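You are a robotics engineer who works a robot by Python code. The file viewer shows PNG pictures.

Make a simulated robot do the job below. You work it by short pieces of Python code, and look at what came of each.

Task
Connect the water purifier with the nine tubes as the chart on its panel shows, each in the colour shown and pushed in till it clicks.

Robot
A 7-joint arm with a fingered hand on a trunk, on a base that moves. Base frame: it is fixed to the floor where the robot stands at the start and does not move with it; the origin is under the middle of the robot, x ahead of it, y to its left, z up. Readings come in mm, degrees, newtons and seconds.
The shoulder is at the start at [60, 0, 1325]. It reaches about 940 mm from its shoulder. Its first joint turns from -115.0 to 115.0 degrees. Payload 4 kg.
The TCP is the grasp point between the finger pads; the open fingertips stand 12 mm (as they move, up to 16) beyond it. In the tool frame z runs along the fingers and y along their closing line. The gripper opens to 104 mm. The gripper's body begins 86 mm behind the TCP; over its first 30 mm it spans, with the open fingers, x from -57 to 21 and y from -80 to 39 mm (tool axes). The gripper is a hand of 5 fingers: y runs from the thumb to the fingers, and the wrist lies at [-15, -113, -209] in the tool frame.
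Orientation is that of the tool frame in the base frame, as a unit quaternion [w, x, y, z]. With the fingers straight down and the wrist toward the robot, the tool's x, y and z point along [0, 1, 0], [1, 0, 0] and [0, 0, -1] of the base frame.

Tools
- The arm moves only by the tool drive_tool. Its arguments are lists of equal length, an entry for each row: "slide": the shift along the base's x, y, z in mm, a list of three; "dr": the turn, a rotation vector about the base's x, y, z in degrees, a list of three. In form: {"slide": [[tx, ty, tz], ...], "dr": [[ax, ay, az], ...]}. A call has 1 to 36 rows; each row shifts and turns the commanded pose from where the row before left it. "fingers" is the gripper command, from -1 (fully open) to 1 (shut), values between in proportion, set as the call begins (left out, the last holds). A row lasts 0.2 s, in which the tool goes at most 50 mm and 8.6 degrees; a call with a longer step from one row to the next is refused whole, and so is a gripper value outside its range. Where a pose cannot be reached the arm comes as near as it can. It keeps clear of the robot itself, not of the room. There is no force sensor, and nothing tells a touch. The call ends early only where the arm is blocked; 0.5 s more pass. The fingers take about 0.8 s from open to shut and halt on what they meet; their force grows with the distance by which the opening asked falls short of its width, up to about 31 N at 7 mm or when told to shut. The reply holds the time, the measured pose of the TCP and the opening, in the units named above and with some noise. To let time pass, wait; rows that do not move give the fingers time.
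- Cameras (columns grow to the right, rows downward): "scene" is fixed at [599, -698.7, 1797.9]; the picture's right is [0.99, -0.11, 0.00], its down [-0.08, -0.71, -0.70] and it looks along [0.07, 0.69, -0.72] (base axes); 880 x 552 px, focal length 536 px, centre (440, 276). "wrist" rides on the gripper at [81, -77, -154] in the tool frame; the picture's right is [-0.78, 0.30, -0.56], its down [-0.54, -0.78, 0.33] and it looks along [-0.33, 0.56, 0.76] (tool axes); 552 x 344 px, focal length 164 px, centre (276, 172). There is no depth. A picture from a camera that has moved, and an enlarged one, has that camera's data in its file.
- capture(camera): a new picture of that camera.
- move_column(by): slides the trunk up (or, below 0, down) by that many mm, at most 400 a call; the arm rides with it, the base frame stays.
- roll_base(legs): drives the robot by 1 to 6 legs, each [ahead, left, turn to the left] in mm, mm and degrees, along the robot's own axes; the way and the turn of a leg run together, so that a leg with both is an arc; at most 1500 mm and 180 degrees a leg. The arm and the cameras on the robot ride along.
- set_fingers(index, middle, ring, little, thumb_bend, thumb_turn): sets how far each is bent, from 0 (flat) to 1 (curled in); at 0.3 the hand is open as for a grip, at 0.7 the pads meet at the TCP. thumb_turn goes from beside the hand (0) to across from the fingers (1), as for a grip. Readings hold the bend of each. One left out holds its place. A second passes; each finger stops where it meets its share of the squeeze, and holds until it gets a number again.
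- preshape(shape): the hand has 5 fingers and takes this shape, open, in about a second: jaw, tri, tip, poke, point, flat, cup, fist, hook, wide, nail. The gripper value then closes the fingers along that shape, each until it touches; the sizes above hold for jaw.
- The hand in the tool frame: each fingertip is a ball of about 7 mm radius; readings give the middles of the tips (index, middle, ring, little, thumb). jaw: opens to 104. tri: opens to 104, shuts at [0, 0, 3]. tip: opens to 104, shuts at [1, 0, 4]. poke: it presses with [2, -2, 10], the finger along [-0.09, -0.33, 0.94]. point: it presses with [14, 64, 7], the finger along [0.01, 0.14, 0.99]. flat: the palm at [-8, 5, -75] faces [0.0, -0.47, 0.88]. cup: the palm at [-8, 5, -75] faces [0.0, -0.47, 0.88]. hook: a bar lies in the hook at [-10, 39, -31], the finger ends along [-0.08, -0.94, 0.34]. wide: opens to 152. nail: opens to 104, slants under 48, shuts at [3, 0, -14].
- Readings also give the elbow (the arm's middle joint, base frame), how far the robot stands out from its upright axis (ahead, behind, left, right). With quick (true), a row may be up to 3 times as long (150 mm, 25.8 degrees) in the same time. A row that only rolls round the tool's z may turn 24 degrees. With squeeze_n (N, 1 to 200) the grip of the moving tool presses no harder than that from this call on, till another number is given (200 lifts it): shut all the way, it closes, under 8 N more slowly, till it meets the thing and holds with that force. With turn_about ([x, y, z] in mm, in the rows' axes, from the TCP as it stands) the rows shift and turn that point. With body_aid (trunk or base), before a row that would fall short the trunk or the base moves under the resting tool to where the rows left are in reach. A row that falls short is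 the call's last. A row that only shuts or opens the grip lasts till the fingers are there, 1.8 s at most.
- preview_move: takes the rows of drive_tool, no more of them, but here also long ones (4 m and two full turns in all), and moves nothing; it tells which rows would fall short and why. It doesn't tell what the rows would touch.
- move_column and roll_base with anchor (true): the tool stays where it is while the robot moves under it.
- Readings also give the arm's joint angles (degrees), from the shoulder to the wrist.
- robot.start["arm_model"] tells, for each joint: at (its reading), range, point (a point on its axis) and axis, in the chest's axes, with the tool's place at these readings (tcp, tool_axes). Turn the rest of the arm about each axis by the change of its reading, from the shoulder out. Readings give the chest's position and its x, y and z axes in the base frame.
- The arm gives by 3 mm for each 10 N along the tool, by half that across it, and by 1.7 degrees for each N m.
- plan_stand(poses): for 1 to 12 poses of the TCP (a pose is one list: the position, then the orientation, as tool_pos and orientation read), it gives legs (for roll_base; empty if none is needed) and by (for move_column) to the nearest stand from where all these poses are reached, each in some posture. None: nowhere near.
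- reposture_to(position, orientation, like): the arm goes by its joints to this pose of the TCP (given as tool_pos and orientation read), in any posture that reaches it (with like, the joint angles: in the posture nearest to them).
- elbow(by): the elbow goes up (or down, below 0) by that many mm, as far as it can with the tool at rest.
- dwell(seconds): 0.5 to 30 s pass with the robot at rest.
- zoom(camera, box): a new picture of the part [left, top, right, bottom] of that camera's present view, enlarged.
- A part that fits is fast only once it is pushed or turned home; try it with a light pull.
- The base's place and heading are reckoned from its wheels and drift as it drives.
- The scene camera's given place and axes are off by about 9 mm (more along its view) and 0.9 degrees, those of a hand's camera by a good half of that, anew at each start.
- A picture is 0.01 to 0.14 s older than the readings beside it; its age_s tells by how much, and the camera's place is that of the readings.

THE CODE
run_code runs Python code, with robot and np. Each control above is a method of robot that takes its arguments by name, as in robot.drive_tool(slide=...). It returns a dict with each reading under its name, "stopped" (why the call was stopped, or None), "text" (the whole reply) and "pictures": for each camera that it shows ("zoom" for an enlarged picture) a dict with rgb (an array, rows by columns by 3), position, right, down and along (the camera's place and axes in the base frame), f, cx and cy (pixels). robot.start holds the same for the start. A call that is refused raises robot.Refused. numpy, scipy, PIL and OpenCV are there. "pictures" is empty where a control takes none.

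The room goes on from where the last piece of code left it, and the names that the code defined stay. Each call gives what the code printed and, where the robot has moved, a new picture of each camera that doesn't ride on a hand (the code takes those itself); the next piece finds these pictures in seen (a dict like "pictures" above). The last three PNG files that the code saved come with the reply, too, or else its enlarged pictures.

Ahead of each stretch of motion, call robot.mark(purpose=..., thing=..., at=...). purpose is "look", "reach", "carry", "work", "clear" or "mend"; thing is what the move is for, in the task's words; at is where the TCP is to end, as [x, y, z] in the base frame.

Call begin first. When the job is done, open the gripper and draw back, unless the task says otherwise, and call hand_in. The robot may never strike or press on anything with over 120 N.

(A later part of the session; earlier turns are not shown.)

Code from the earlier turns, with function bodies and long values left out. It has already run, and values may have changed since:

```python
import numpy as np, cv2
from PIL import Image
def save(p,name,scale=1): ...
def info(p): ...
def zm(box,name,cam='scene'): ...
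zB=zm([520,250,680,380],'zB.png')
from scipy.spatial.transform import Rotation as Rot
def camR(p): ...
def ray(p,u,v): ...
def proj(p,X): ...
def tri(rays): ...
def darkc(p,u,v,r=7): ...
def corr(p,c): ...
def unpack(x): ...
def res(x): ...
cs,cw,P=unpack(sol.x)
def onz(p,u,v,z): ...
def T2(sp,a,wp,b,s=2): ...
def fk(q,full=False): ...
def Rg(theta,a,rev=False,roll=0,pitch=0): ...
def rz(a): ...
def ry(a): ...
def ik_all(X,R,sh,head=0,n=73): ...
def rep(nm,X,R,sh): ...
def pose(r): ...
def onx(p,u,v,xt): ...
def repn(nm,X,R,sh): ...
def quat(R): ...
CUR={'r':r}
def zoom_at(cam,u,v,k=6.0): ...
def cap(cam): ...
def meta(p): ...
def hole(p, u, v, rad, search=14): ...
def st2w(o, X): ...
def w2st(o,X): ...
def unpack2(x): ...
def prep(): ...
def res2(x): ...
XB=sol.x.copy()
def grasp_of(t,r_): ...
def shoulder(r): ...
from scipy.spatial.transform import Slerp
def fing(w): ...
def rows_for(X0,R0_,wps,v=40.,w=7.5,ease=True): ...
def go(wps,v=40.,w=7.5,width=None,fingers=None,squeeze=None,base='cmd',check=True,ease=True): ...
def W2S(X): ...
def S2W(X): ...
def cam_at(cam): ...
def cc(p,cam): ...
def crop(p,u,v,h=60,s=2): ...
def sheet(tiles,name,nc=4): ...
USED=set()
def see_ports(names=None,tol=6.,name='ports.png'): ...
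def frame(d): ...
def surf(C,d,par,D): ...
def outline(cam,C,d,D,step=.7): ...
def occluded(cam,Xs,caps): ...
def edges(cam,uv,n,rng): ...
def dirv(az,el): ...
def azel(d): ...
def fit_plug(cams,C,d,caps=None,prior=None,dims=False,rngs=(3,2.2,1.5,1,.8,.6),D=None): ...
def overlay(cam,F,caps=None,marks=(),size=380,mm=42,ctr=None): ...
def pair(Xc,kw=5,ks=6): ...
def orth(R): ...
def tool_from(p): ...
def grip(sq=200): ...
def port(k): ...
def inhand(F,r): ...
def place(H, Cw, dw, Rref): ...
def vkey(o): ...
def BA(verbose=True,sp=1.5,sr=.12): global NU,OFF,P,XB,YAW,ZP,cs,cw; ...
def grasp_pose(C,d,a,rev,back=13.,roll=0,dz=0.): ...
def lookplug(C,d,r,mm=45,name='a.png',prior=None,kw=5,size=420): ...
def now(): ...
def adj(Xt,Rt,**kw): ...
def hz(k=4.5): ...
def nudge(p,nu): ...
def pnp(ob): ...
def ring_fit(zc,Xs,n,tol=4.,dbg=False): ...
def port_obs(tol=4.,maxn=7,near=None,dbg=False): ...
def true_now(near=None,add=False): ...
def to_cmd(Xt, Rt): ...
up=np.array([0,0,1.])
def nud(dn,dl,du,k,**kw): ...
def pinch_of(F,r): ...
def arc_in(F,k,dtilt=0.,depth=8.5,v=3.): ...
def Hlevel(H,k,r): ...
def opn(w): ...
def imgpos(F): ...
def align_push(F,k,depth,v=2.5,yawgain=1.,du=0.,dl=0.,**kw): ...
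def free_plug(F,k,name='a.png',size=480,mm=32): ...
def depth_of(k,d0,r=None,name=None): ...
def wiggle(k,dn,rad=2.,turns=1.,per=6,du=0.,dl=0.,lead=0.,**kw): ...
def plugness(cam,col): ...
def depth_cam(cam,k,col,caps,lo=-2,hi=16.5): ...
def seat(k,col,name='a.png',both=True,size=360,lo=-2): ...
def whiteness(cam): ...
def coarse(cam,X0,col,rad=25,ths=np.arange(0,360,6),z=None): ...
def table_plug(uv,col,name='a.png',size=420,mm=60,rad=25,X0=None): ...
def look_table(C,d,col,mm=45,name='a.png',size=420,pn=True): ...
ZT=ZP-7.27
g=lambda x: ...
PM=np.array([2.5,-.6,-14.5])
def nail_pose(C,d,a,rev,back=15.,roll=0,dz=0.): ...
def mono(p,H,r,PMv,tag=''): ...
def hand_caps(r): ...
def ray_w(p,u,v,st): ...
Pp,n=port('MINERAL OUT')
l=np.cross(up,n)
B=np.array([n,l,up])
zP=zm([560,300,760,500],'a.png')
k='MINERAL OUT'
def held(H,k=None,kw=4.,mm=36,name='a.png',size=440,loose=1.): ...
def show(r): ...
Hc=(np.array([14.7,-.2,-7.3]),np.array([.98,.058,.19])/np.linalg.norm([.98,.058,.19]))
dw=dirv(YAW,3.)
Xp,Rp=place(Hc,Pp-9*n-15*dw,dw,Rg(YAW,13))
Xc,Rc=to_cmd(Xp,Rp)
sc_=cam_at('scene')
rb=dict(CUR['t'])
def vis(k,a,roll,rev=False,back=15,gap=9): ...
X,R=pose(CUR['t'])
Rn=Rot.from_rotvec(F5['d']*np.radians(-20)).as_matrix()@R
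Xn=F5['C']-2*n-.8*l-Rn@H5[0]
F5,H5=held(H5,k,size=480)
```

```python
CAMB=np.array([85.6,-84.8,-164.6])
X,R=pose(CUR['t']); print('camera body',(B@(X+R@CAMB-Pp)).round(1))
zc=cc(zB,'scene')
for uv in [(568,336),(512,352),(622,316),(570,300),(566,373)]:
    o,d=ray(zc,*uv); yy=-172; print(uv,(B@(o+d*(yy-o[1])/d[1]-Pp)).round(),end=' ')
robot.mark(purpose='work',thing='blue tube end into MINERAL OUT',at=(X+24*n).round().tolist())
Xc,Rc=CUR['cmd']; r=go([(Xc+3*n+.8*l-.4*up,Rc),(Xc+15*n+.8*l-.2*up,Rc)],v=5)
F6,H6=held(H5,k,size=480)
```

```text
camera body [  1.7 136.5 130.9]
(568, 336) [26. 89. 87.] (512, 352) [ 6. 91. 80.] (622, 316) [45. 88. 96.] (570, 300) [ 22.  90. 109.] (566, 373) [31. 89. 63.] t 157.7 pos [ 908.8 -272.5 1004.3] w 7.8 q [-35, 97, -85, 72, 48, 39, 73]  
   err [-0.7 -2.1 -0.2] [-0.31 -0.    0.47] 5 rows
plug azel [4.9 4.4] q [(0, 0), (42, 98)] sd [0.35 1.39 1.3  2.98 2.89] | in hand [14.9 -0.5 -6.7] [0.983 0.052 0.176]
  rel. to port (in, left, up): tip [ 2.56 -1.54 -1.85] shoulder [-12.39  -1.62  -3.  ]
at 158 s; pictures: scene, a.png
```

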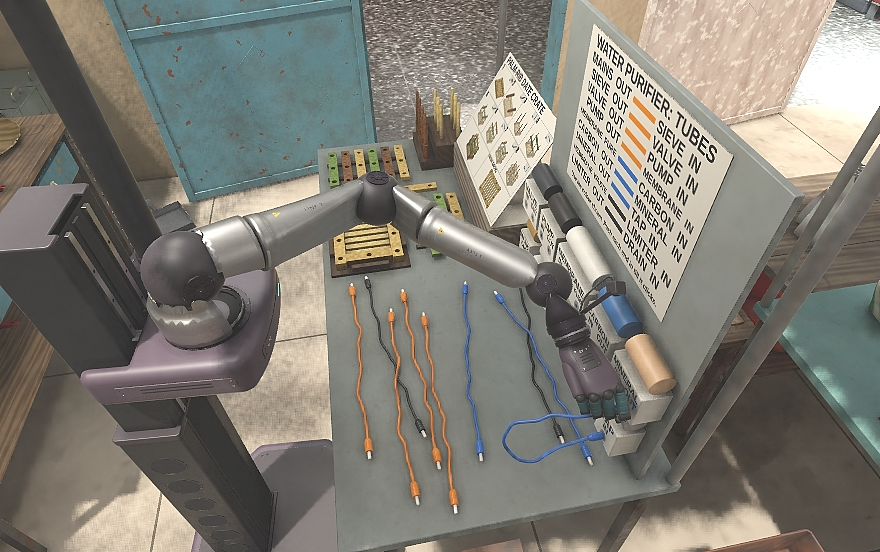

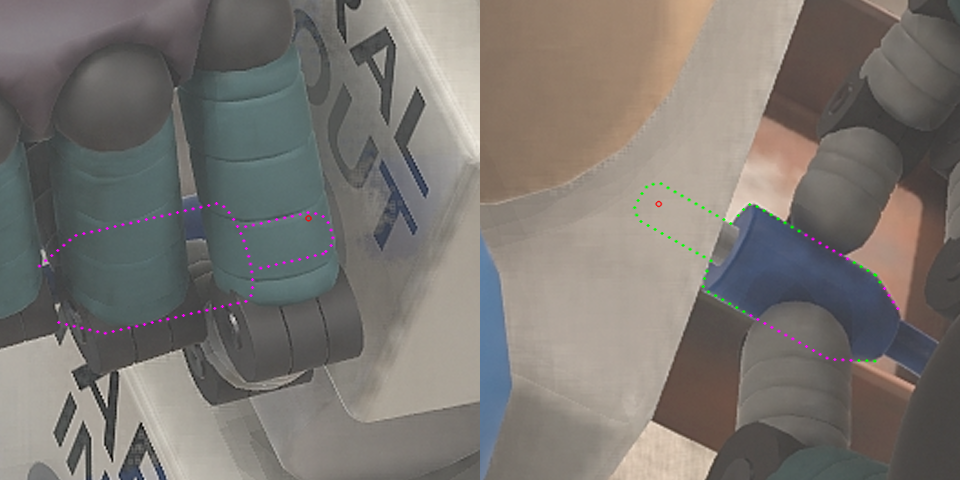

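```python
r=wiggle(k,7,1.3,1,du=.8,dl=.3)
F6,H6=held(H6,k,name=None,loose=.7)
r=wiggle(k,7,1.6,1,du=.3,fingers=1,squeeze_n=18)
F6,H6=held(H6,k,size=480,loose=.7); X,R=pose(CUR['t']); print('camera body',(B@(X+R@CAMB-Pp)).round(1))
```

```text
t 159.8 w 7.8 lag n,l,u [-1.8 -2.4 -0.1] None
plug azel [4.4 2.9] q [(0, 0), (19, 95)] sd [1.13 1.44 1.35 2.78 2.72] | in hand [13.6 -1.  -7.5] [0.979 0.047 0.2  ]
  rel. to port (in, left, up): tip [ 7.88  0.62 -0.31] shoulder [-7.1   0.66 -1.08]
t 161.6 w 7.4 lag n,l,u [-4.9 -0.9 -1.3] None
plug azel [4.2 1.9] q [(0, 0), (22, 95)] sd [0.36 1.2  1.2  2.45 2.39] | in hand [13.1 -1.  -8.3] [0.975 0.046 0.217]
  rel. to port (in, left, up): tip [11.14  0.99  0.95] shoulder [-3.85  1.08  0.45]
camera body [ 25.5 138.6 130.5]
at 162 s; pictures: scene, a.png
```

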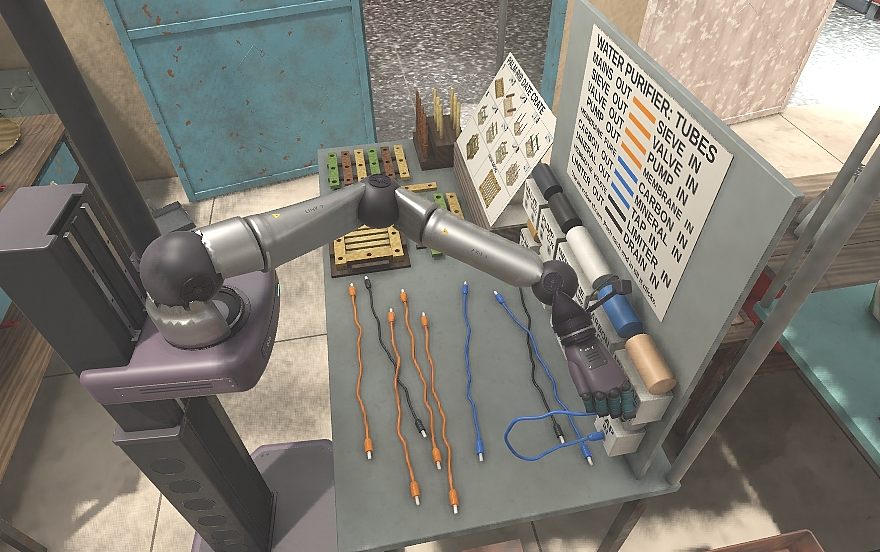

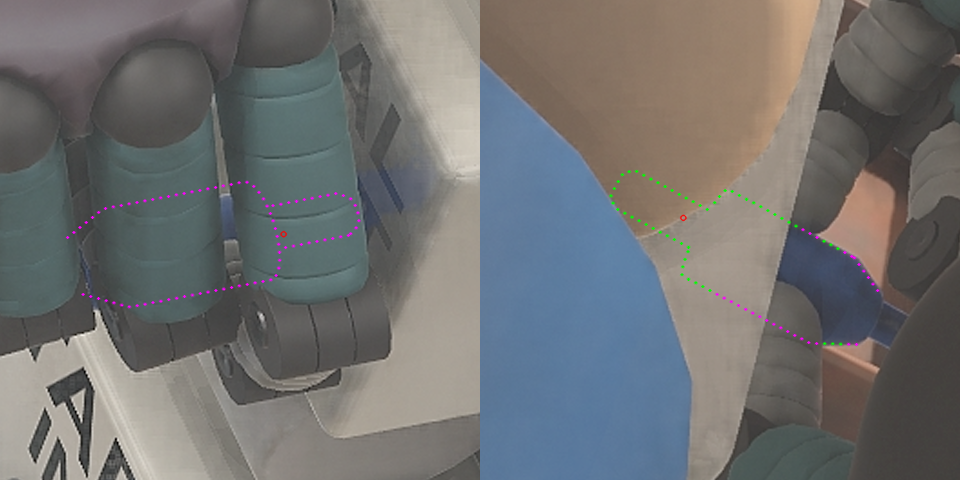

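```python
r=wiggle(k,3.5,2.,1.5,du=0,lead=.3)
F6,H6=held(H6,k,size=480,loose=.7); X,R=pose(CUR['t']); print('camera body',(B@(X+R@CAMB-Pp)).round(1),'tool',(B@(np.array(r['tool_pos'])-Pp)).round(1))
```

```text
t 163.9 w 7.4 lag n,l,u [-5.3 -1.4  0.7] None
plug azel [4.7 1.1] q [(0, 0), (8, 90)] sd [1.18 1.48 1.37 2.86 2.78] | in hand [12.8 -1.3 -8.4] [0.973 0.036 0.226]
  rel. to port (in, left, up): tip [15.38  0.81  1.3 ] shoulder [0.38 0.79 1.01]
camera body [ 30.2 138.3 130.9] tool [-11.8  -6.3  -8.9]
at 164 s; pictures: scene, a.png
```

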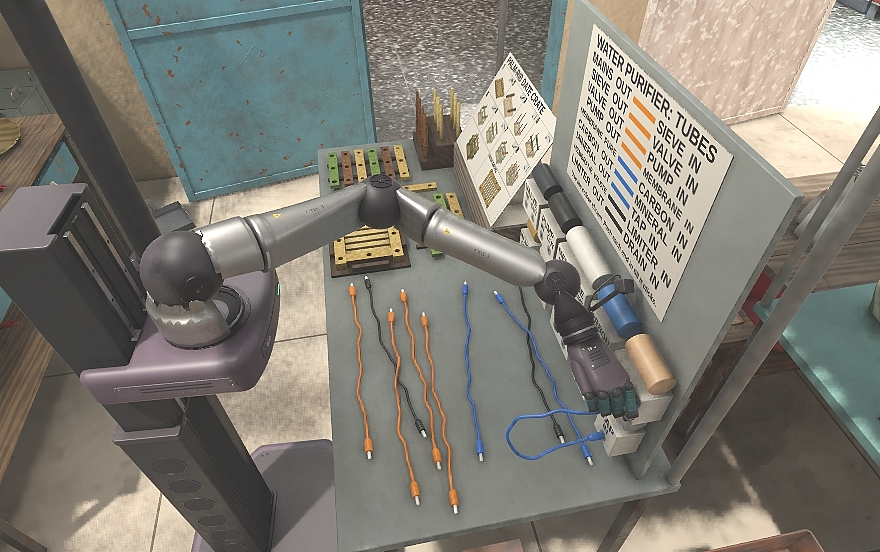

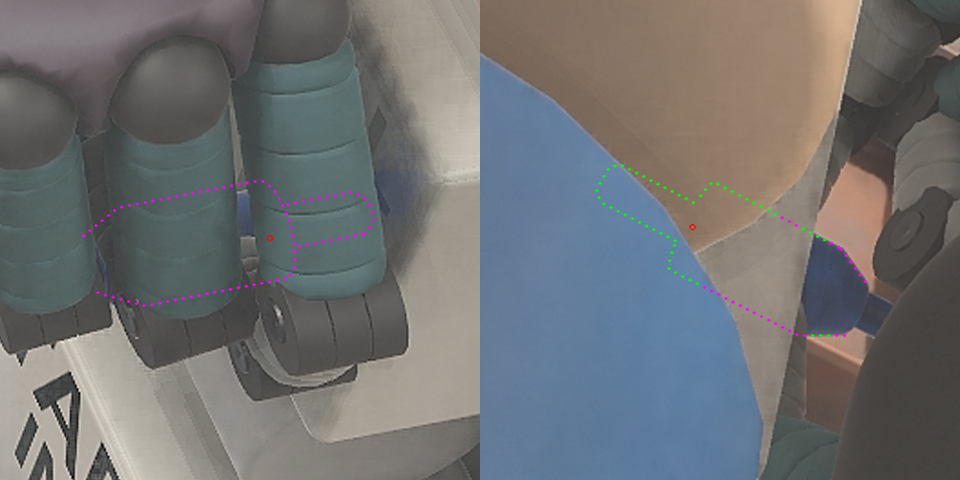

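```python
def pull(k,unload,dn=4.,rad=1.5,du=0.):
    Pp,n=port(k); l=np.cross(up,n); Xc,Rc=CUR['cmd']; c1=Xc-unload*n+du*up; c2=c1-dn*n
    pts=[Xc+(c1-Xc)*.6,c1]+[c1+(c2-c1)*min(1,(i+1)/2)+rad*(np.cos(i*np.pi/2)*l+np.sin(i*np.pi/2)*up) for i in range(5)]+[c2]
    sl=np.diff(np.array([Xc]+pts),axis=0); r=robot.drive_tool(slide=sl.tolist(),dr=(sl*0).tolist()); CUR['m']=r; CUR['cmd']=(c2,Rc); e=np.array(r['tool_pos'])-c2; print('t',r['clock'],'w',r['width'],'lag n,l,u',np.round([e@n,e@l,e@up],1),r['stopped']); return r
r=pull(k,7,3.5)
F6,H6=held(H6,k,size=480,loose=.7); print('tool',(B@(np.array(r['tool_pos'])-Pp)).round(1))
```

```text
t 165.5 w 6.5 lag n,l,u [ 1.3 -1.  -0.2] None
plug azel [5.1 1.2] q [(0, 0), (10, 93)] sd [0.33 1.39 1.47 2.62 2.97] | in hand [13.2 -0.5 -8.5] [0.974 0.03  0.224]
  rel. to port (in, left, up): tip [11.56  0.82 -0.54] shoulder [-3.43  0.67 -0.86]
tool [-15.7  -6.   -9.8]
at 166 s; pictures: scene, a.png
```

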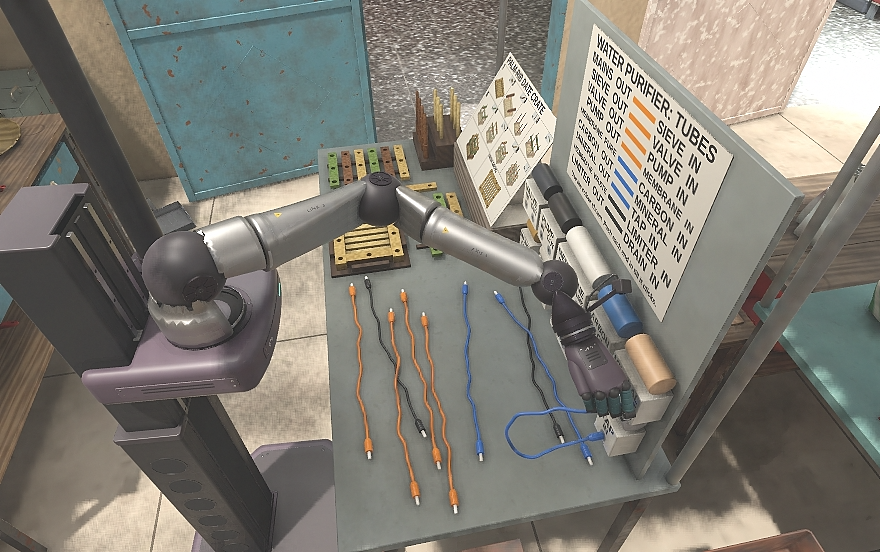

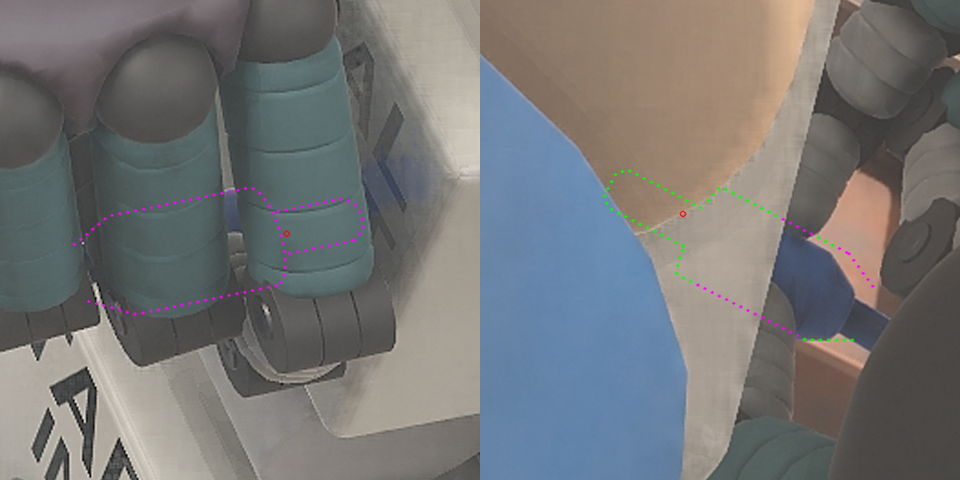

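```python
USED.add(k)
Ff=table_plug((559,434),'K',size=440,mm=70)
def nail_pose(C,d,a,rev,back=15.,roll=0,dz=0.):
    R=Rg(azel(d)[0],a,rev,roll); X=C-d*back-R@PM; X[2]=ZT+9.0-(R@PM)[2]+dz; return X,R
for rev,a_ in ((True,52),(False,20)):
    for ro in (-6,-3,0,3,6):
        R_=Rg(-85,a_,rev,ro); print(rev,ro,[(R_@(np.array(v)-PM))[2].round(1) for v in ([2.9,19.5,-13.3],[1.8,-20.8,-15.2],[2.6,10.5,-13.5],[2.5,-13.5,-15.6])],'cam',(R_@(CAMB-PM))[2].round())
```

```text
plug [ 872.3 -198.   808.1] [-83.3   0. ] [(96, 143)] 2.34
True -6 [np.float64(-3.1), np.float64(3.1), np.float64(-1.9), np.float64(2.0)] cam 36.0
True -3 [np.float64(-2.1), np.float64(2.0), np.float64(-1.3), np.float64(1.4)] cam 31.0
True 0 [np.float64(-1.1), np.float64(1.0), np.float64(-0.7), np.float64(0.7)] cam 27.0
True 3 [np.float64(-0.0), np.float64(-0.1), np.float64(-0.1), np.float64(0.0)] cam 22.0
True 6 [np.float64(1.1), np.float64(-1.1), np.float64(0.5), np.float64(-0.7)] cam 18.0
False -6 [np.float64(1.1), np.float64(-1.7), np.float64(0.3), np.float64(-0.3)] cam 160.0
False -3 [np.float64(0.1), np.float64(-0.6), np.float64(-0.3), np.float64(0.4)] cam 165.0
False 0 [np.float64(-1.0), np.float64(0.4), np.float64(-0.9), np.float64(1.0)] cam 169.0
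False 3 [np.float64(-2.0), np.float64(1.5), np.float64(-1.5), np.float64(1.7)] cam 174.0
False 6 [np.float64(-3.1), np.float64(2.5), np.float64(-2.1), np.float64(2.4)] cam 177.0
at 166 s; pictures: a.png
```

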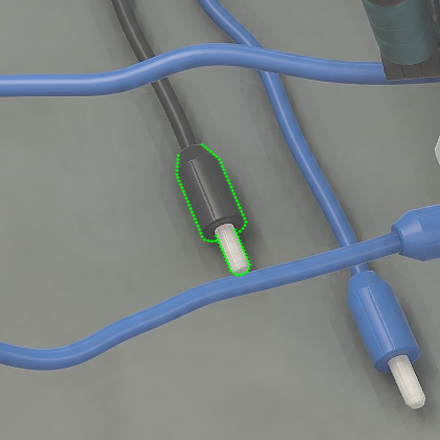

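```python
GROUPS={'VALVE':['VALVE IN','VALVE OUT'],'PUMP':['PUMP IN','PUMP OUT'],'MEMBRANE':['MEMBRANE IN','MEMBRANE WASTE','MEMBRANE PURE'],'CARBON':['CARBON IN','CARBON OUT'],'MINERAL':['MINERAL IN','MINERAL OUT'],'MAINS':['MAINS OUT'],'SIEVE':['SIEVE IN','SIEVE OUT'],'LIMITER':['LIMITER IN','LIMITER OUT'],'DRAIN':['DRAIN IN'],'TAP':['TAP IN']}
def hand_balls(width=26):
    h=width/2+7; i=np.array([2.8,h,-13.5]); t=np.array([2,-h-1,-15.3]); idp=i+[1,17,-6.5]; ip=np.array([6,min(44,h+25),-43]); tdp=t+[0,-21,-4]; tp=np.array([0,-36-h*.3,-52])
    L=[('index',i,idp,8),('index',idp,ip,10),('index',ip,[13,31,-78],11),('thumb',t,tdp,9),('thumb',tdp,tp,11.5),('thumb',tp,[0,-38,-95],20),
       ('middle',[-9,32,-27],[-8,34,-78],10.5),('ring',[-27,25,-31],[-29,29,-79],10.5),('little',[-43,18,-41],[-48,21,-80],10.5),('middle',[-9,32,-27],[-9,7,-29],9.5),('ring',[-27,25,-31],[-26,1,-36],9.5),('little',[-43,18,-41],[-39,-1,-43],9),
       ('palm',[-38,15,-90],[-33,-60,-150],21),('palm',[3,18,-92],[0,-60,-150],21),('wrist',[-15,-65,-145],[-15,-113,-209],44),('camera',CAMB,CAMB+.01,20),('bracket',CAMB,[20,-85,-172],11)]
    out=[];nm=[]
    for n_,a,b,rr in L:
        a,b=np.array(a,float),np.array(b,float)
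        for s in np.linspace(0,1,max(2,int(np.linalg.norm(b-a)/6))): out.append(np.r_[a+(b-a)*s,rr]); nm.append(n_)
    return np.array(out),np.array(nm)
def clearance(X,R,width=26,skip=None,table=True):
    Bs,nm=hand_balls(width); C=S2W(X+Bs[:,:3]@R.T); rr=Bs[:,3]; n=dirv(YAW,0); l=np.cross(up,n); O=np.array([XB[12],0,0]); q=(C-O)@np.array([n,l,up]).T; res={}
    def box(lo,hi): 
        d=np.maximum(np.array(lo)-q,q-np.array(hi)); return np.linalg.norm(np.maximum(d,0),axis=1)+np.minimum(d.max(1),0)-rr
    for g_,ks in GROUPS.items():
        ls=[(P[k]-O)@l for k in ks]; m=35 if len(ks)==1 else 25; z=P[ks[0]][2]; res[g_]=box([0,min(ls)-m,z-17],[55,max(ls)+m,z+55]); rc=23 if z>950 else 19
        dl=np.maximum(np.maximum(min(ls)-m+3-q[:,1],q[:,1]-max(ls)-m+3),0); dr=np.maximum(np.hypot(q[:,0]-27,q[:,2]-z-55-rc)-rc,0); res[g_+' can']=np.hypot(dl,dr)-rr
    res['panel']=box([55,-304,790],[70,335,1500]); res['stand']=box([-66,338,790],[200,760,912])
    bn=np.array([-np.cos(np.radians(26)),0,np.sin(np.radians(26))]); res['board']=np.hypot(np.maximum((q-[-63,0,910])@bn,0),np.maximum(341-q[:,1],0))-rr+np.where(q[:,2]<900,99,0)
    res['crate']=box([-520,335,790],[-80,900,845])
    if table: res['table']=np.where(np.isin(nm,['index','thumb']),99,q[:,2]-ZT-rr)
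    for k in USED:
        if k==skip: continue
        p=(P[k]-O)@np.array([n,l,up]).T; res['plug '+k]=np.linalg.norm(q-np.c_[np.clip(q[:,0],-22,0),np.full(len(q),p[1]),np.full(len(q),p[2])],axis=1)-7.3-rr
    o=sorted((round(float(v.min()),1),k_,str(nm[v.argmin()])) for k_,v in res.items()); return o[:3]
def path_clear(wps,width=26,skip=None,v=40,w=7.5,X0=None):
    X,R=CUR['cmd'] if X0 is None else X0; sl_,dr=rows_for(X,R,wps,v,w); worst={}
    for i,(a,b) in enumerate(zip(sl_,dr)):
        for s in (.5,.5):
            X=X+a*s; R=Rot.from_rotvec(np.radians(b)*s).as_matrix()@R
            for c,k_,nm in clearance(X,R,width,skip):
                if k_ not in worst or c<worst[k_][0]: worst[k_]=(c,k_,nm,i)
    return sorted(worst.values())[:4]
print('now',clearance(*pose(now()),14,skip=k))
Xg,Rgr=nail_pose(Ff['C'],Ff['d'],50,True,back=17,roll=3); print(Xg,clearance(Xg,Rgr))
Xc,Rc=CUR['cmd']; Rm=Slerp([0,1],Rot.from_matrix([Rc,Rgr]))([.12,.6]).as_matrix(); print(np.degrees(Rot.from_matrix(Rgr@Rc.T).as_rotvec()))
wps=[(Xc-25*n+28*up,Rc),(Xc-70*n+35*up+40*l,Rm[0]),(np.array([815,-150,960.]),Rm[1]),(Xg+[-25,25,50],Rgr),(Xg+[-3,3,20],Rgr)]
print(path_clear(wps,skip=k))
sl_,dr=rows_for(Xc,Rc,wps); print(len(sl_),robot.preview_move(slide=sl_.tolist(),dr=dr.tolist())['text'])
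```

```text
now [(4.4, 'MINERAL', 'index'), (8.0, 'CARBON can', 'camera'), (9.5, 'panel', 'camera')]
[ 872.73875835 -193.64800088  802.44607167] [(15.1, 'DRAIN', 'middle'), (17.0, 'table', 'middle'), (30.3, 'TAP', 'ring')]
[-42.42638584  54.19414848  67.84708118]
[(8.0, 'DRAIN', 'index', 16), (15.5, 'MINERAL', 'index', 0), (18.5, 'panel', 'camera', 0), (21.1, 'CARBON can', 'camera', 0)]
17 every row is in reach
fingertips at the last pose, as now bent (base frame): [[878.0, -178.0, 828.0], [861.0, -153.0, 865.0], [858.0, -159.0, 883.0], [856.0, -163.0, 895.0], [854.0, -179.0, 827.0]]
at 166 s; pictures: scene
```

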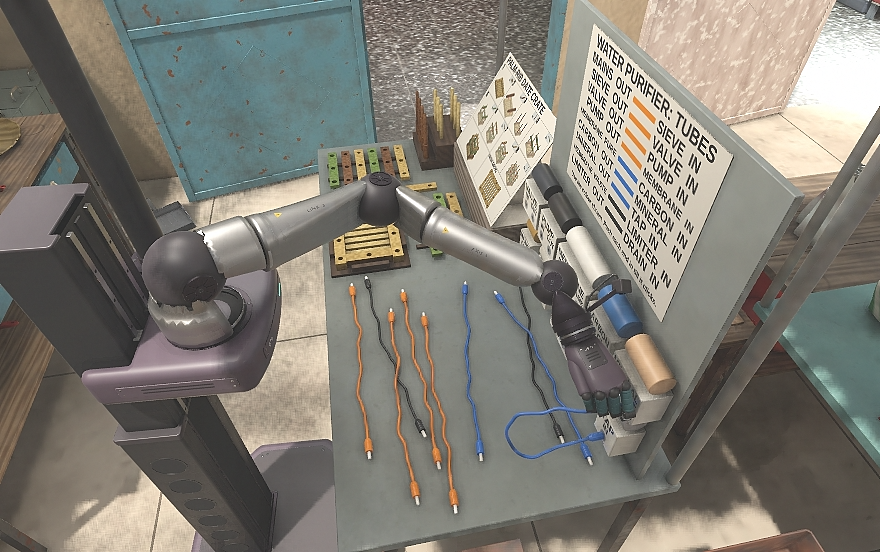

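```python
robot.mark(purpose='clear',thing='blue tube end in MINERAL OUT',at=(Xc-25*n+28*up).round().tolist())
r=go([(Xc,Rc)],width=26)
robot.mark(purpose='reach',thing='black tube end',at=Xg.round().tolist())
wps[-1]=(Xg+[-8,3,18],Rgr); r=go(wps,v=40,w=8); print(r['elbow'])
seat('MINERAL OUT','B',both=False,name='b.png')
F2=look_table(Ff['C'],Ff['d'],'K',size=480)
```

```text
t 166.7 pos [ 916.1 -271.6 1004.8] w 27.8 q [-34, 96, -85, 70, 47, 40, 74]  
   err [-0.4 -2.  -0.8] [-0.51 -0.15  0.35] 1 rows
t 171.1 pos [ 865.5 -191.7  820. ] w 27.0 q [-45, 106, -62, 80, 19, -5, 20]  
   err [ 0.8 -1.1 -0.4] [0.02 0.13 0.18] 16 rows
[501.3, 148.4, 1136.5]
MINERAL OUT depth scene 14.48 (0.83) wrist nan (0.00)
plug [ 866.1 -196.2  806.8] [-75.2  -0. ] [(26, 137), (14, 80)] [0.22 0.36 0.31 0.85 1.3 ] tips [[884.0, -174.0, 826.9], [842.0, -179.1, 825.5]]
at 171 s; pictures: scene, b.png, a.png
```

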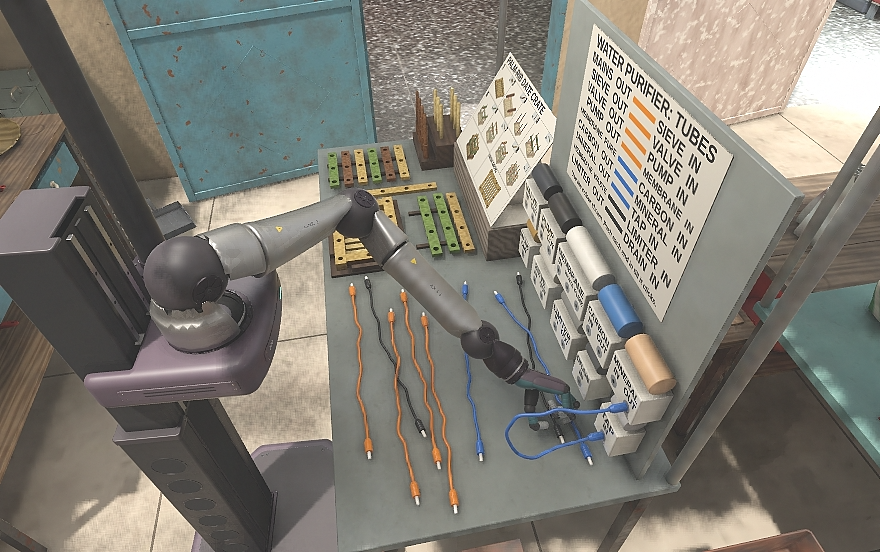

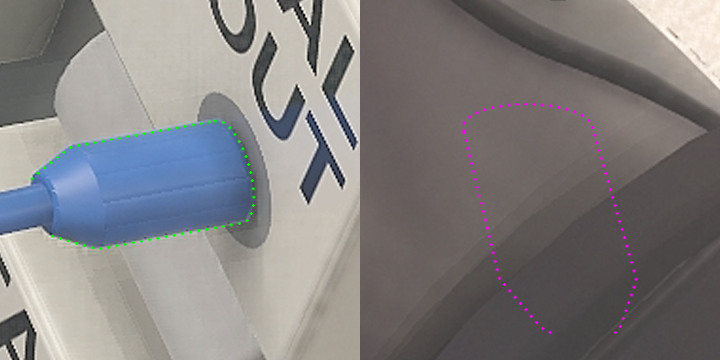

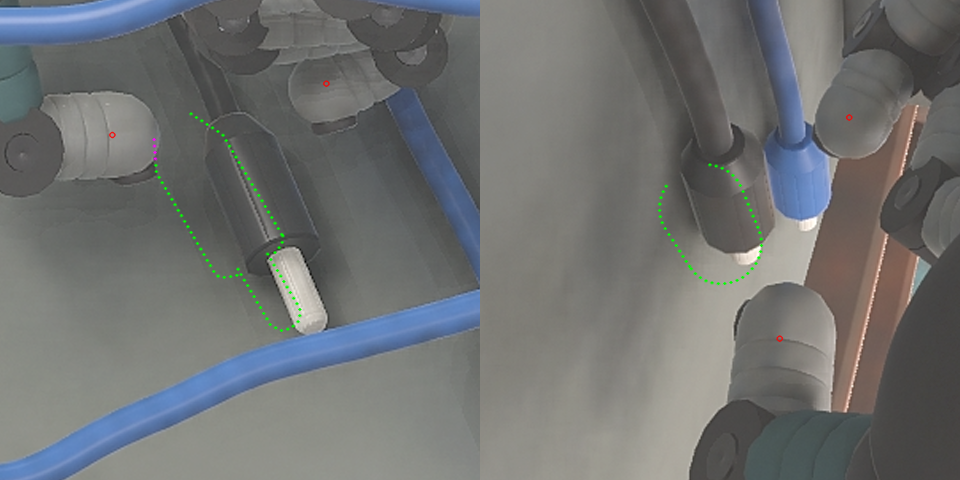

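```python
def look_table(C,d,col,mm=45,name='a.png',size=420,pn=True,search=False):
    r,nu=true_now(near=C) if pn else (now(),np.zeros(6)); CUR['t']=r; cams=pair(C-5*d,kw=4); cams[1]=nudge(cams[1],nu); caps=hand_caps(r)
    C1,d1=C,d
    if search: s_,C1,d1=coarse(cams[1],C,col,rad=9,ths=azel(d)[0]+np.arange(-20,21,4))
    F=fit_plug(cams,C1,d1,caps,lambda C_,d_:np.r_[(C_[2]-ZP)/1.5,d_[2]/.05],rngs=(3,2.2,1.5,1,.8,.6)); X,R=pose(r); tips=X+np.array(r['fingertips'])[[0,4]]@R.T
    print('plug',F['C'].round(1),np.round(azel(F['d']),1),F['q'],F['sd'].round(2),'tips',tips.round(1).tolist())
    if name: Image.fromarray(np.hstack([overlay(c,F,caps,marks=tips,size=size,mm=mm) for c in cams])).save(name)
    F['cams']=cams; return F
F2=look_table(Ff['C'],Ff['d'],'K',name=None,pn=False)
Xg,Rgr=nail_pose(Ff['C'],Ff['d'],50,True,back=17,roll=3,dz=-1)
Xc,Rc=to_cmd(Xg,Rgr); r=go([(Xc+[-1,0,8],Rc),(Xc,Rc)],v=7)
r=grip(8); a=hz(); F3=look_table(Ff['C'],Ff['d'],'K',size=480,mm=36,pn=False); H=inhand(F3,CUR['t']); print(H)
```

```text
plug [ 872.7 -197.3  807. ] [-83.6  -2.1] [(95, 143), (37, 97)] [0.09 0.18 0.17 0.38 0.62] tips [[884.0, -174.0, 826.9], [842.0, -179.1, 825.5]]
t 172.7 pos [ 873.6 -195.4  803.3] w 27.0 q [-44, 109, -63, 76, 31, -3, 11]  
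   err [ 1.1 -0.3 -0.1] [-0.21  0.08  0.49] 5 rows
t 174.6 pos [ 873.1 -195.7  803.1] w 9.6 q [-44, 109, -63, 76, 31, -4, 11]  
   tips [3.8, 11.2, -12.1] [4.2, -14.1, -15.8]
plug [ 872.8 -197.7  807.3] [-83.4  -0. ] [(73, 106), (28, 50)] [0.1  0.21 0.21 0.57 0.84] tips [[882.7, -180.8, 807.9], [857.1, -180.8, 808.5]]
(array([-6.28356465, -0.69267703, -0.24606965]), array([-0.64198347, -0.00693803,  0.76668709]))
at 175 s; pictures: scene, a.png
```

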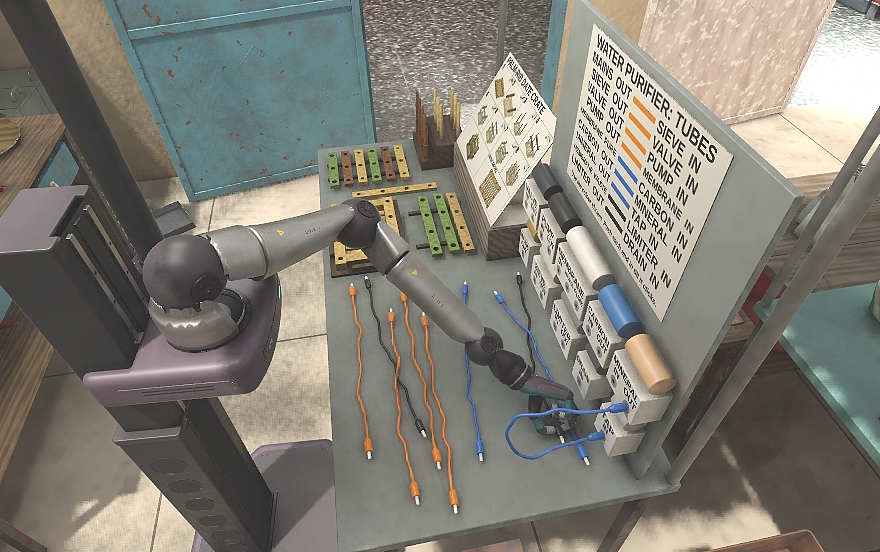

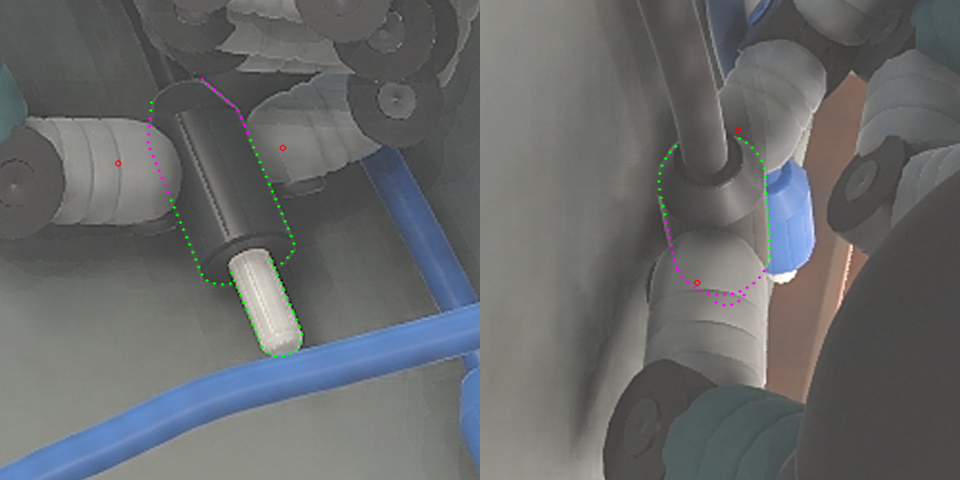

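```python
robot.mark(purpose='carry',thing='black tube (drawing its far end out from under the boxes)',at=[640,-215,1000])
Xc,Rc=CUR['cmd']; wps=[(Xc+[-14,0,12],Rc),(np.array([780,-195,860.]),Rc),(np.array([640,-215,990.]),Rg(-80,50,True))]
print(path_clear(wps,14)); r=go(wps,v=28); b=hz()
F4,H4=held(H,None,size=440)
z=zm([400,250,640,480],'b.png')
```

```text
[(22.5, 'DRAIN', 'middle', 0), (24.1, 'table', 'camera', 0), (34.7, 'TAP', 'ring', 0), (62.3, 'plug TAP IN', 'ring', 1)]
t 177.9 pos [ 640.7 -216.6  991. ] w 0.1 q [-57, 71, -57, 137, 6, -36, 7]  
   err [ 0.7 -1.6  1. ] [0.02 0.12 0.42] 13 rows
pnp 4 [-0.32 -1.23  0.36 -0.02 -0.01  0.02] res px 0.2
plug azel [-87.6  -1.2] q [(8, 91), (10, 21)] sd [0.26 0.74 1.49 1.24 4.22] | in hand [-7.5 -1.5  0.7] [-0.62  -0.14   0.772]
at 178 s; pictures: scene, a.png, b.png
```

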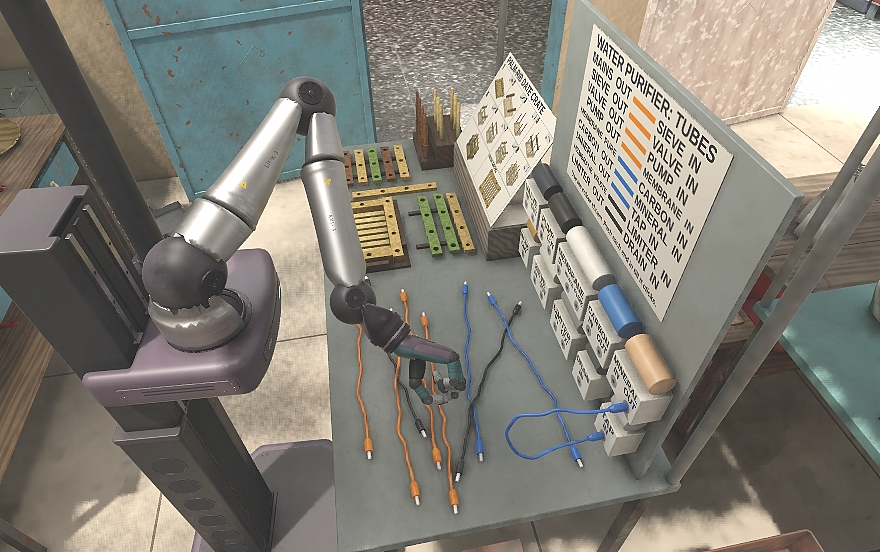

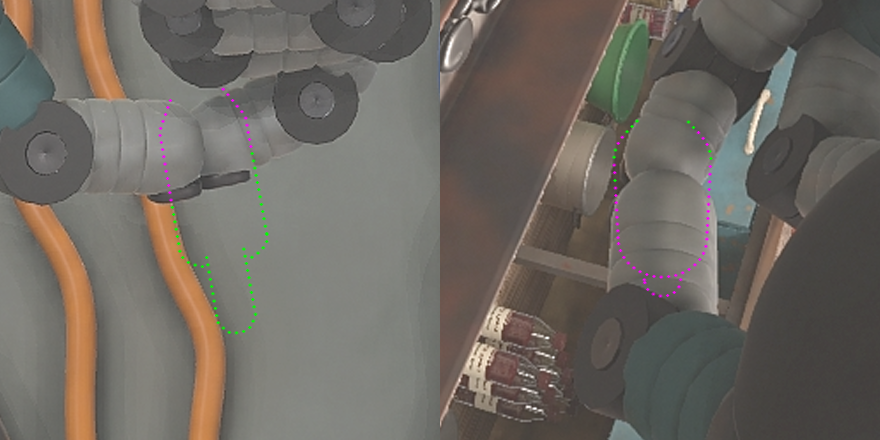

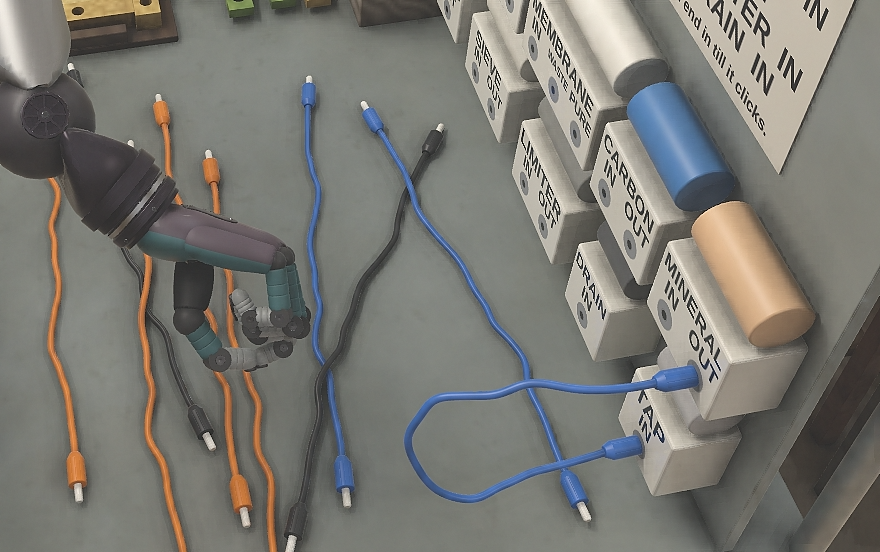

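```python
Ff=table_plug((458,472),'K',size=460,mm=70)
Xg,Rgr=nail_pose(Ff['C'],Ff['d'],18,False,back=16,roll=-3); print(Xg,clearance(Xg,Rgr))
sh=shoulder(CUR['m']); repn('F',Xg,Rgr,sh)
Xc,Rc=CUR['cmd']; th=azel(Ff['d'])[0]
wps=[(np.array([655,-215,950.]),Rg(50,-10)),(np.array([670,-230,900.]),Rg(-25,10)),(Xg+[0,3,45],Rgr),(Xg+[0,0,20],Rgr)]
sl_,dr=rows_for(Xc,Rc,wps,w=8.2); print(len(sl_),robot.preview_move(slide=sl_.tolist(),dr=dr.tolist())['text']); print(path_clear(wps))
```

```text
plug [ 661.8 -250.5  808.1] [-118.9    0. ] [(25, 141)] 2.36
[ 667.30832444 -237.63624389  795.29832811] [(6.4, 'table', 'ring'), (58.2, 'plug MINERAL OUT', 'wrist'), (73.7, 'MINERAL', 'wrist')]
F 619.0 26 40 [ 32.  91.  36.  56. 138. -89.  40.]
31 every row is in reach
fingertips at the last pose, as now bent (base frame): [[666.0, -237.0, 829.0], [685.0, -221.0, 859.0], [696.0, -207.0, 861.0], [703.0, -197.0, 864.0], [676.0, -240.0, 829.0]]
[(26.4, 'table', 'ring', 33), (53.8, 'plug MINERAL OUT', 'wrist', 33), (72.6, 'MINERAL', 'wrist', 32), (76.5, 'CARBON', 'wrist', 30)]
at 178 s; pictures: scene, a.png
```

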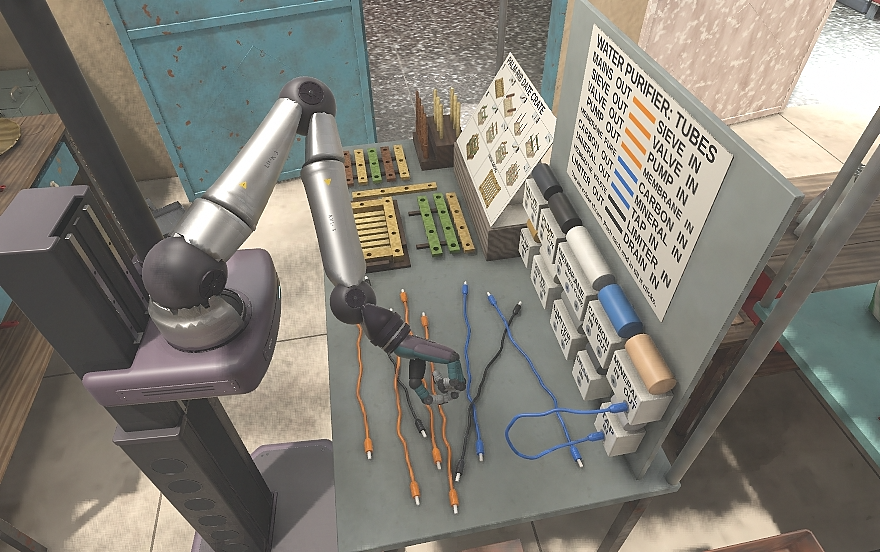

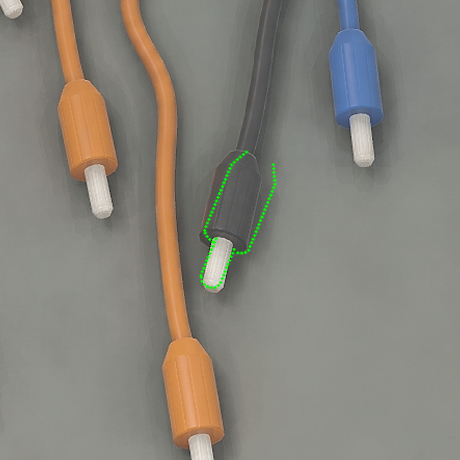

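```python
def table_plug(uv,col,name='a.png',size=420,mm=60,rad=25,X0=None):
    sc_=cam_at('scene'); X0=onz(sc_,*uv,ZP) if X0 is None else X0; cam=cc(zoom_at('scene',*proj(sc_,X0)),'scene'); s_,C,d=coarse(cam,X0,col,rad); best=None; T=C+9*d
    for dth in (0,-8,8,-16,16):
        for ds in (0,-3,3):
            d1=dirv(azel(d)[0]+dth,0); F=fit_plug([cam],T-(9+ds)*d1,d1,None,lambda C_,d_:np.r_[(C_[2]-ZP)/.2,d_[2]/.01],rngs=(1.8,1.2,.8,.6))
            if best is None or F['q'][0][0]>best['q'][0][0]: best=F
        if best['q'][0][0]>.62*best['q'][0][1]: break
    F=best; F['cams']=[cam]; print('plug',F['C'].round(1),np.round(azel(F['d']),1),F['q'],round(s_,2))
    if name: Image.fromarray(overlay(cam,F,size=size,mm=mm)).save(name)
    return F
Ff=table_plug((458,472),'K',size=360,mm=60,name='b.png')
assert -112<azel(Ff['d'])[0]<-98
Xg,Rgr=nail_pose(Ff['C'],Ff['d'],18,False,back=16,roll=-3); lg=np.cross(up,Ff['d'])
wps=[(np.array([655,-215,950.]),Rg(50,-10)),(np.array([670,-230,900.]),Rg(-25,10)),(Xg+[0,3,45]+4*lg,Rgr),(Xg+[0,0,20]+4*lg,Rgr)]
robot.mark(purpose='mend',thing='black tube end that slipped',at=Xg.round().tolist())
r=go(wps,w=8.2,width=25)
F2=look_table(Ff['C'],Ff['d'],'K',size=480)
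```

```text
plug [ 660.5 -251.2  808.1] [-110.8    0. ] [(85, 142)] 2.36
t 184.5 pos [ 667.4 -240.7  815.1] w 24.7 q [-17, 100, -63, 60, 56, 95, 167]  
   err [-0.5 -1.5 -0.2] [0.12 0.6  0.17] 30 rows
plug [ 660.3 -252.9  811.6] [-111.1    1.4] [(99, 142), (49, 124)] [0.08 0.21 0.27 0.33 0.97] tips [[650.2, -229.1, 830.0], [687.6, -244.6, 828.7]]
at 184 s; pictures: scene, b.png, a.png
```

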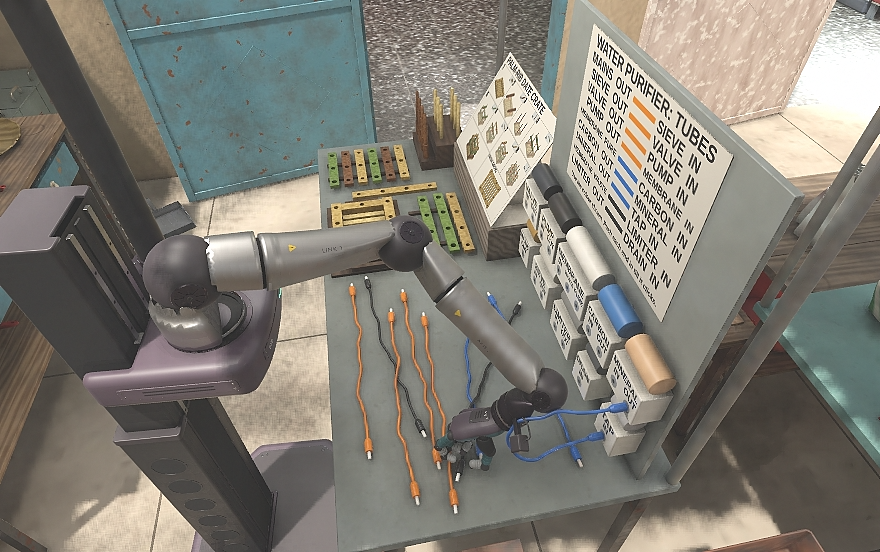

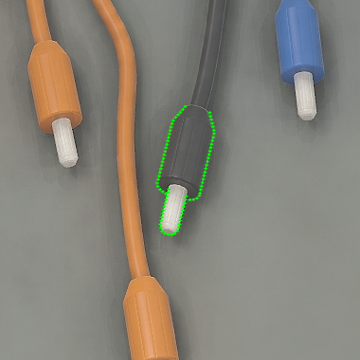

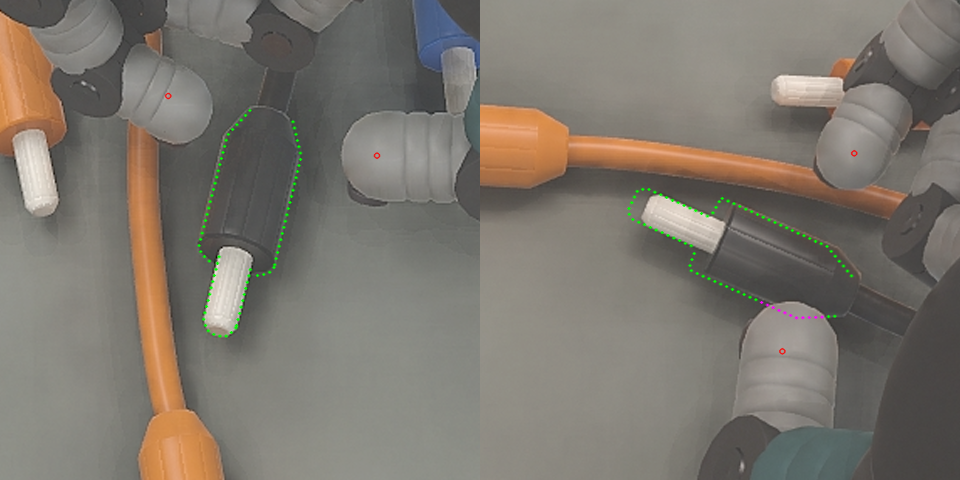

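```python
def wrist_table(C,d,name='a.png',size=440,mm=40):
    r=now(); CUR['t']=r; wc=cam_at('wrist'); cam=cc(zoom_at('wrist',*proj(wc,C-5*d),k=4),'wrist'); caps=hand_caps(r); best=None
    for ds,dl_ in ((0,0),(-3,0),(3,0),(0,3),(0,-3)):
        F=fit_plug([cam],C+ds*d+dl_*np.cross(up,d),d,caps,lambda C_,d_:np.r_[(C_[2]-ZP)/.7,d_[2]/.02],rngs=(2.2,1.5,1,.6))
        if best is None or F['q'][0][0]>best['q'][0][0]: best=F
        if best['q'][0][0]>.7*best['q'][0][1]: break
    F=best; F['cams']=[cam]; print('plug (hand camera)',F['C'].round(1),np.round(azel(F['d']),1),F['q'])
    if name: Image.fromarray(overlay(cam,F,caps,size=size,mm=mm)).save(name)
    return F
F2=wrist_table(Ff['C'],Ff['d'],name=None)
Xg,Rgr=nail_pose(F2['C'],Ff['d'],18,False,back=16,roll=-3,dz=-.5)
Xc,Rc=to_cmd(Xg+3.5*lg,Rgr); r=go([(Xc,Rc)],v=7)
r=grip(8); a=hz(); F3=wrist_table(F2['C']+2*lg,Ff['d']); H=inhand(F3,CUR['t']); print(H,H[0]+((PM-H[0])@H[1])*H[1])
```

```text
plug (hand camera) [ 659.4 -249.7  808. ] [-111.3    0.1] [(88, 122)]
t 185.6 pos [ 666.2 -238.3  797.7] w 25.1 q [-17, 102, -63, 59, 58, 94, 168]  
   err [-0.5 -0.6  3.1] [0.29 0.57 0.3 ] 5 rows
t 189.5 pos [ 666.7 -238.3  795.1] w 15.4 q [-17, 102, -63, 59, 58, 94, 168]  
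   tips [2.5, 15.1, -14.7] [3.5, -9.3, -15.7]
plug (hand camera) [ 658.5 -249.5  808.2] [-109.6   -0. ] [(63, 109)]
(array([18.17717829,  2.97296931, -8.01991229]), array([ 0.94859707, -0.01646515,  0.31605774])) [  2.18328356   3.25058133 -13.34882837]
at 190 s; pictures: scene, a.png
```

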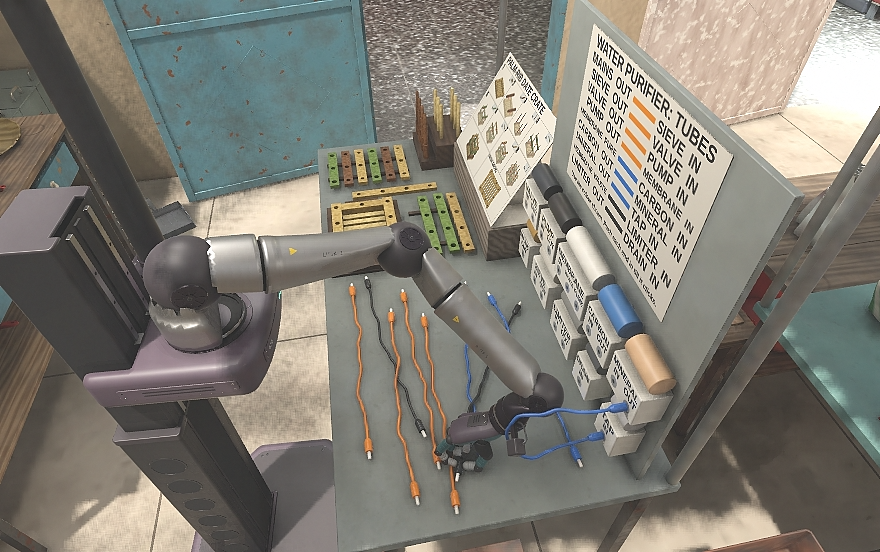

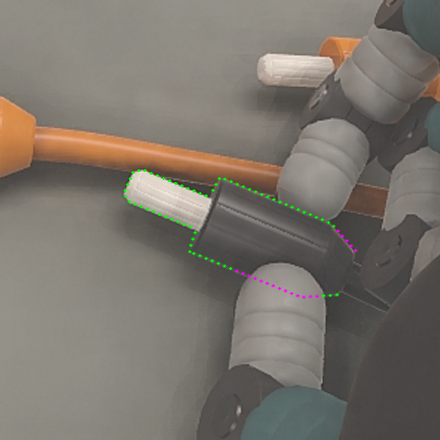

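```python
robot.mark(purpose='carry',thing='black tube end to DRAIN IN',at=[905,-120,868])
Xc,Rc=CUR['cmd']; r=go([(Xc+[-3,-8,16],Rc),(Xc+[-14,-32,34],Rc)],v=12); b=hz(); print(r['fingertips'][0],r['fingertips'][4])
Fq,Hb=mono(b,(H[0]+[0,-2,2],H[1]),r,PM,'lifted')
A_,B_=[np.asarray(p['rgb'])[20:270,190:460] for p in (a,b)]
Image.fromarray(np.hstack([g(A_),g(B_)])).save('a.png')
```

```text
t 191.2 pos [ 653.9 -271.2  827.9] w 13.1 q [-16, 99, -65, 65, 55, 93, 163]  
   err [ 1.2 -1.5 -0.7] [-0.07  0.34  0.52] 6 rows
[2.9, 14.4, -14.3] [3.2, -12.0, -15.2]
lifted in hand [ 19.    0.5 -10.7] [ 0.969 -0.006  0.246] tilt 14.3 [(71, 109)] [1.2 0.4 2.2 2.  3.7] axis pt [  2.6   0.6 -14.9]
at 191 s; pictures: scene, a.png
```

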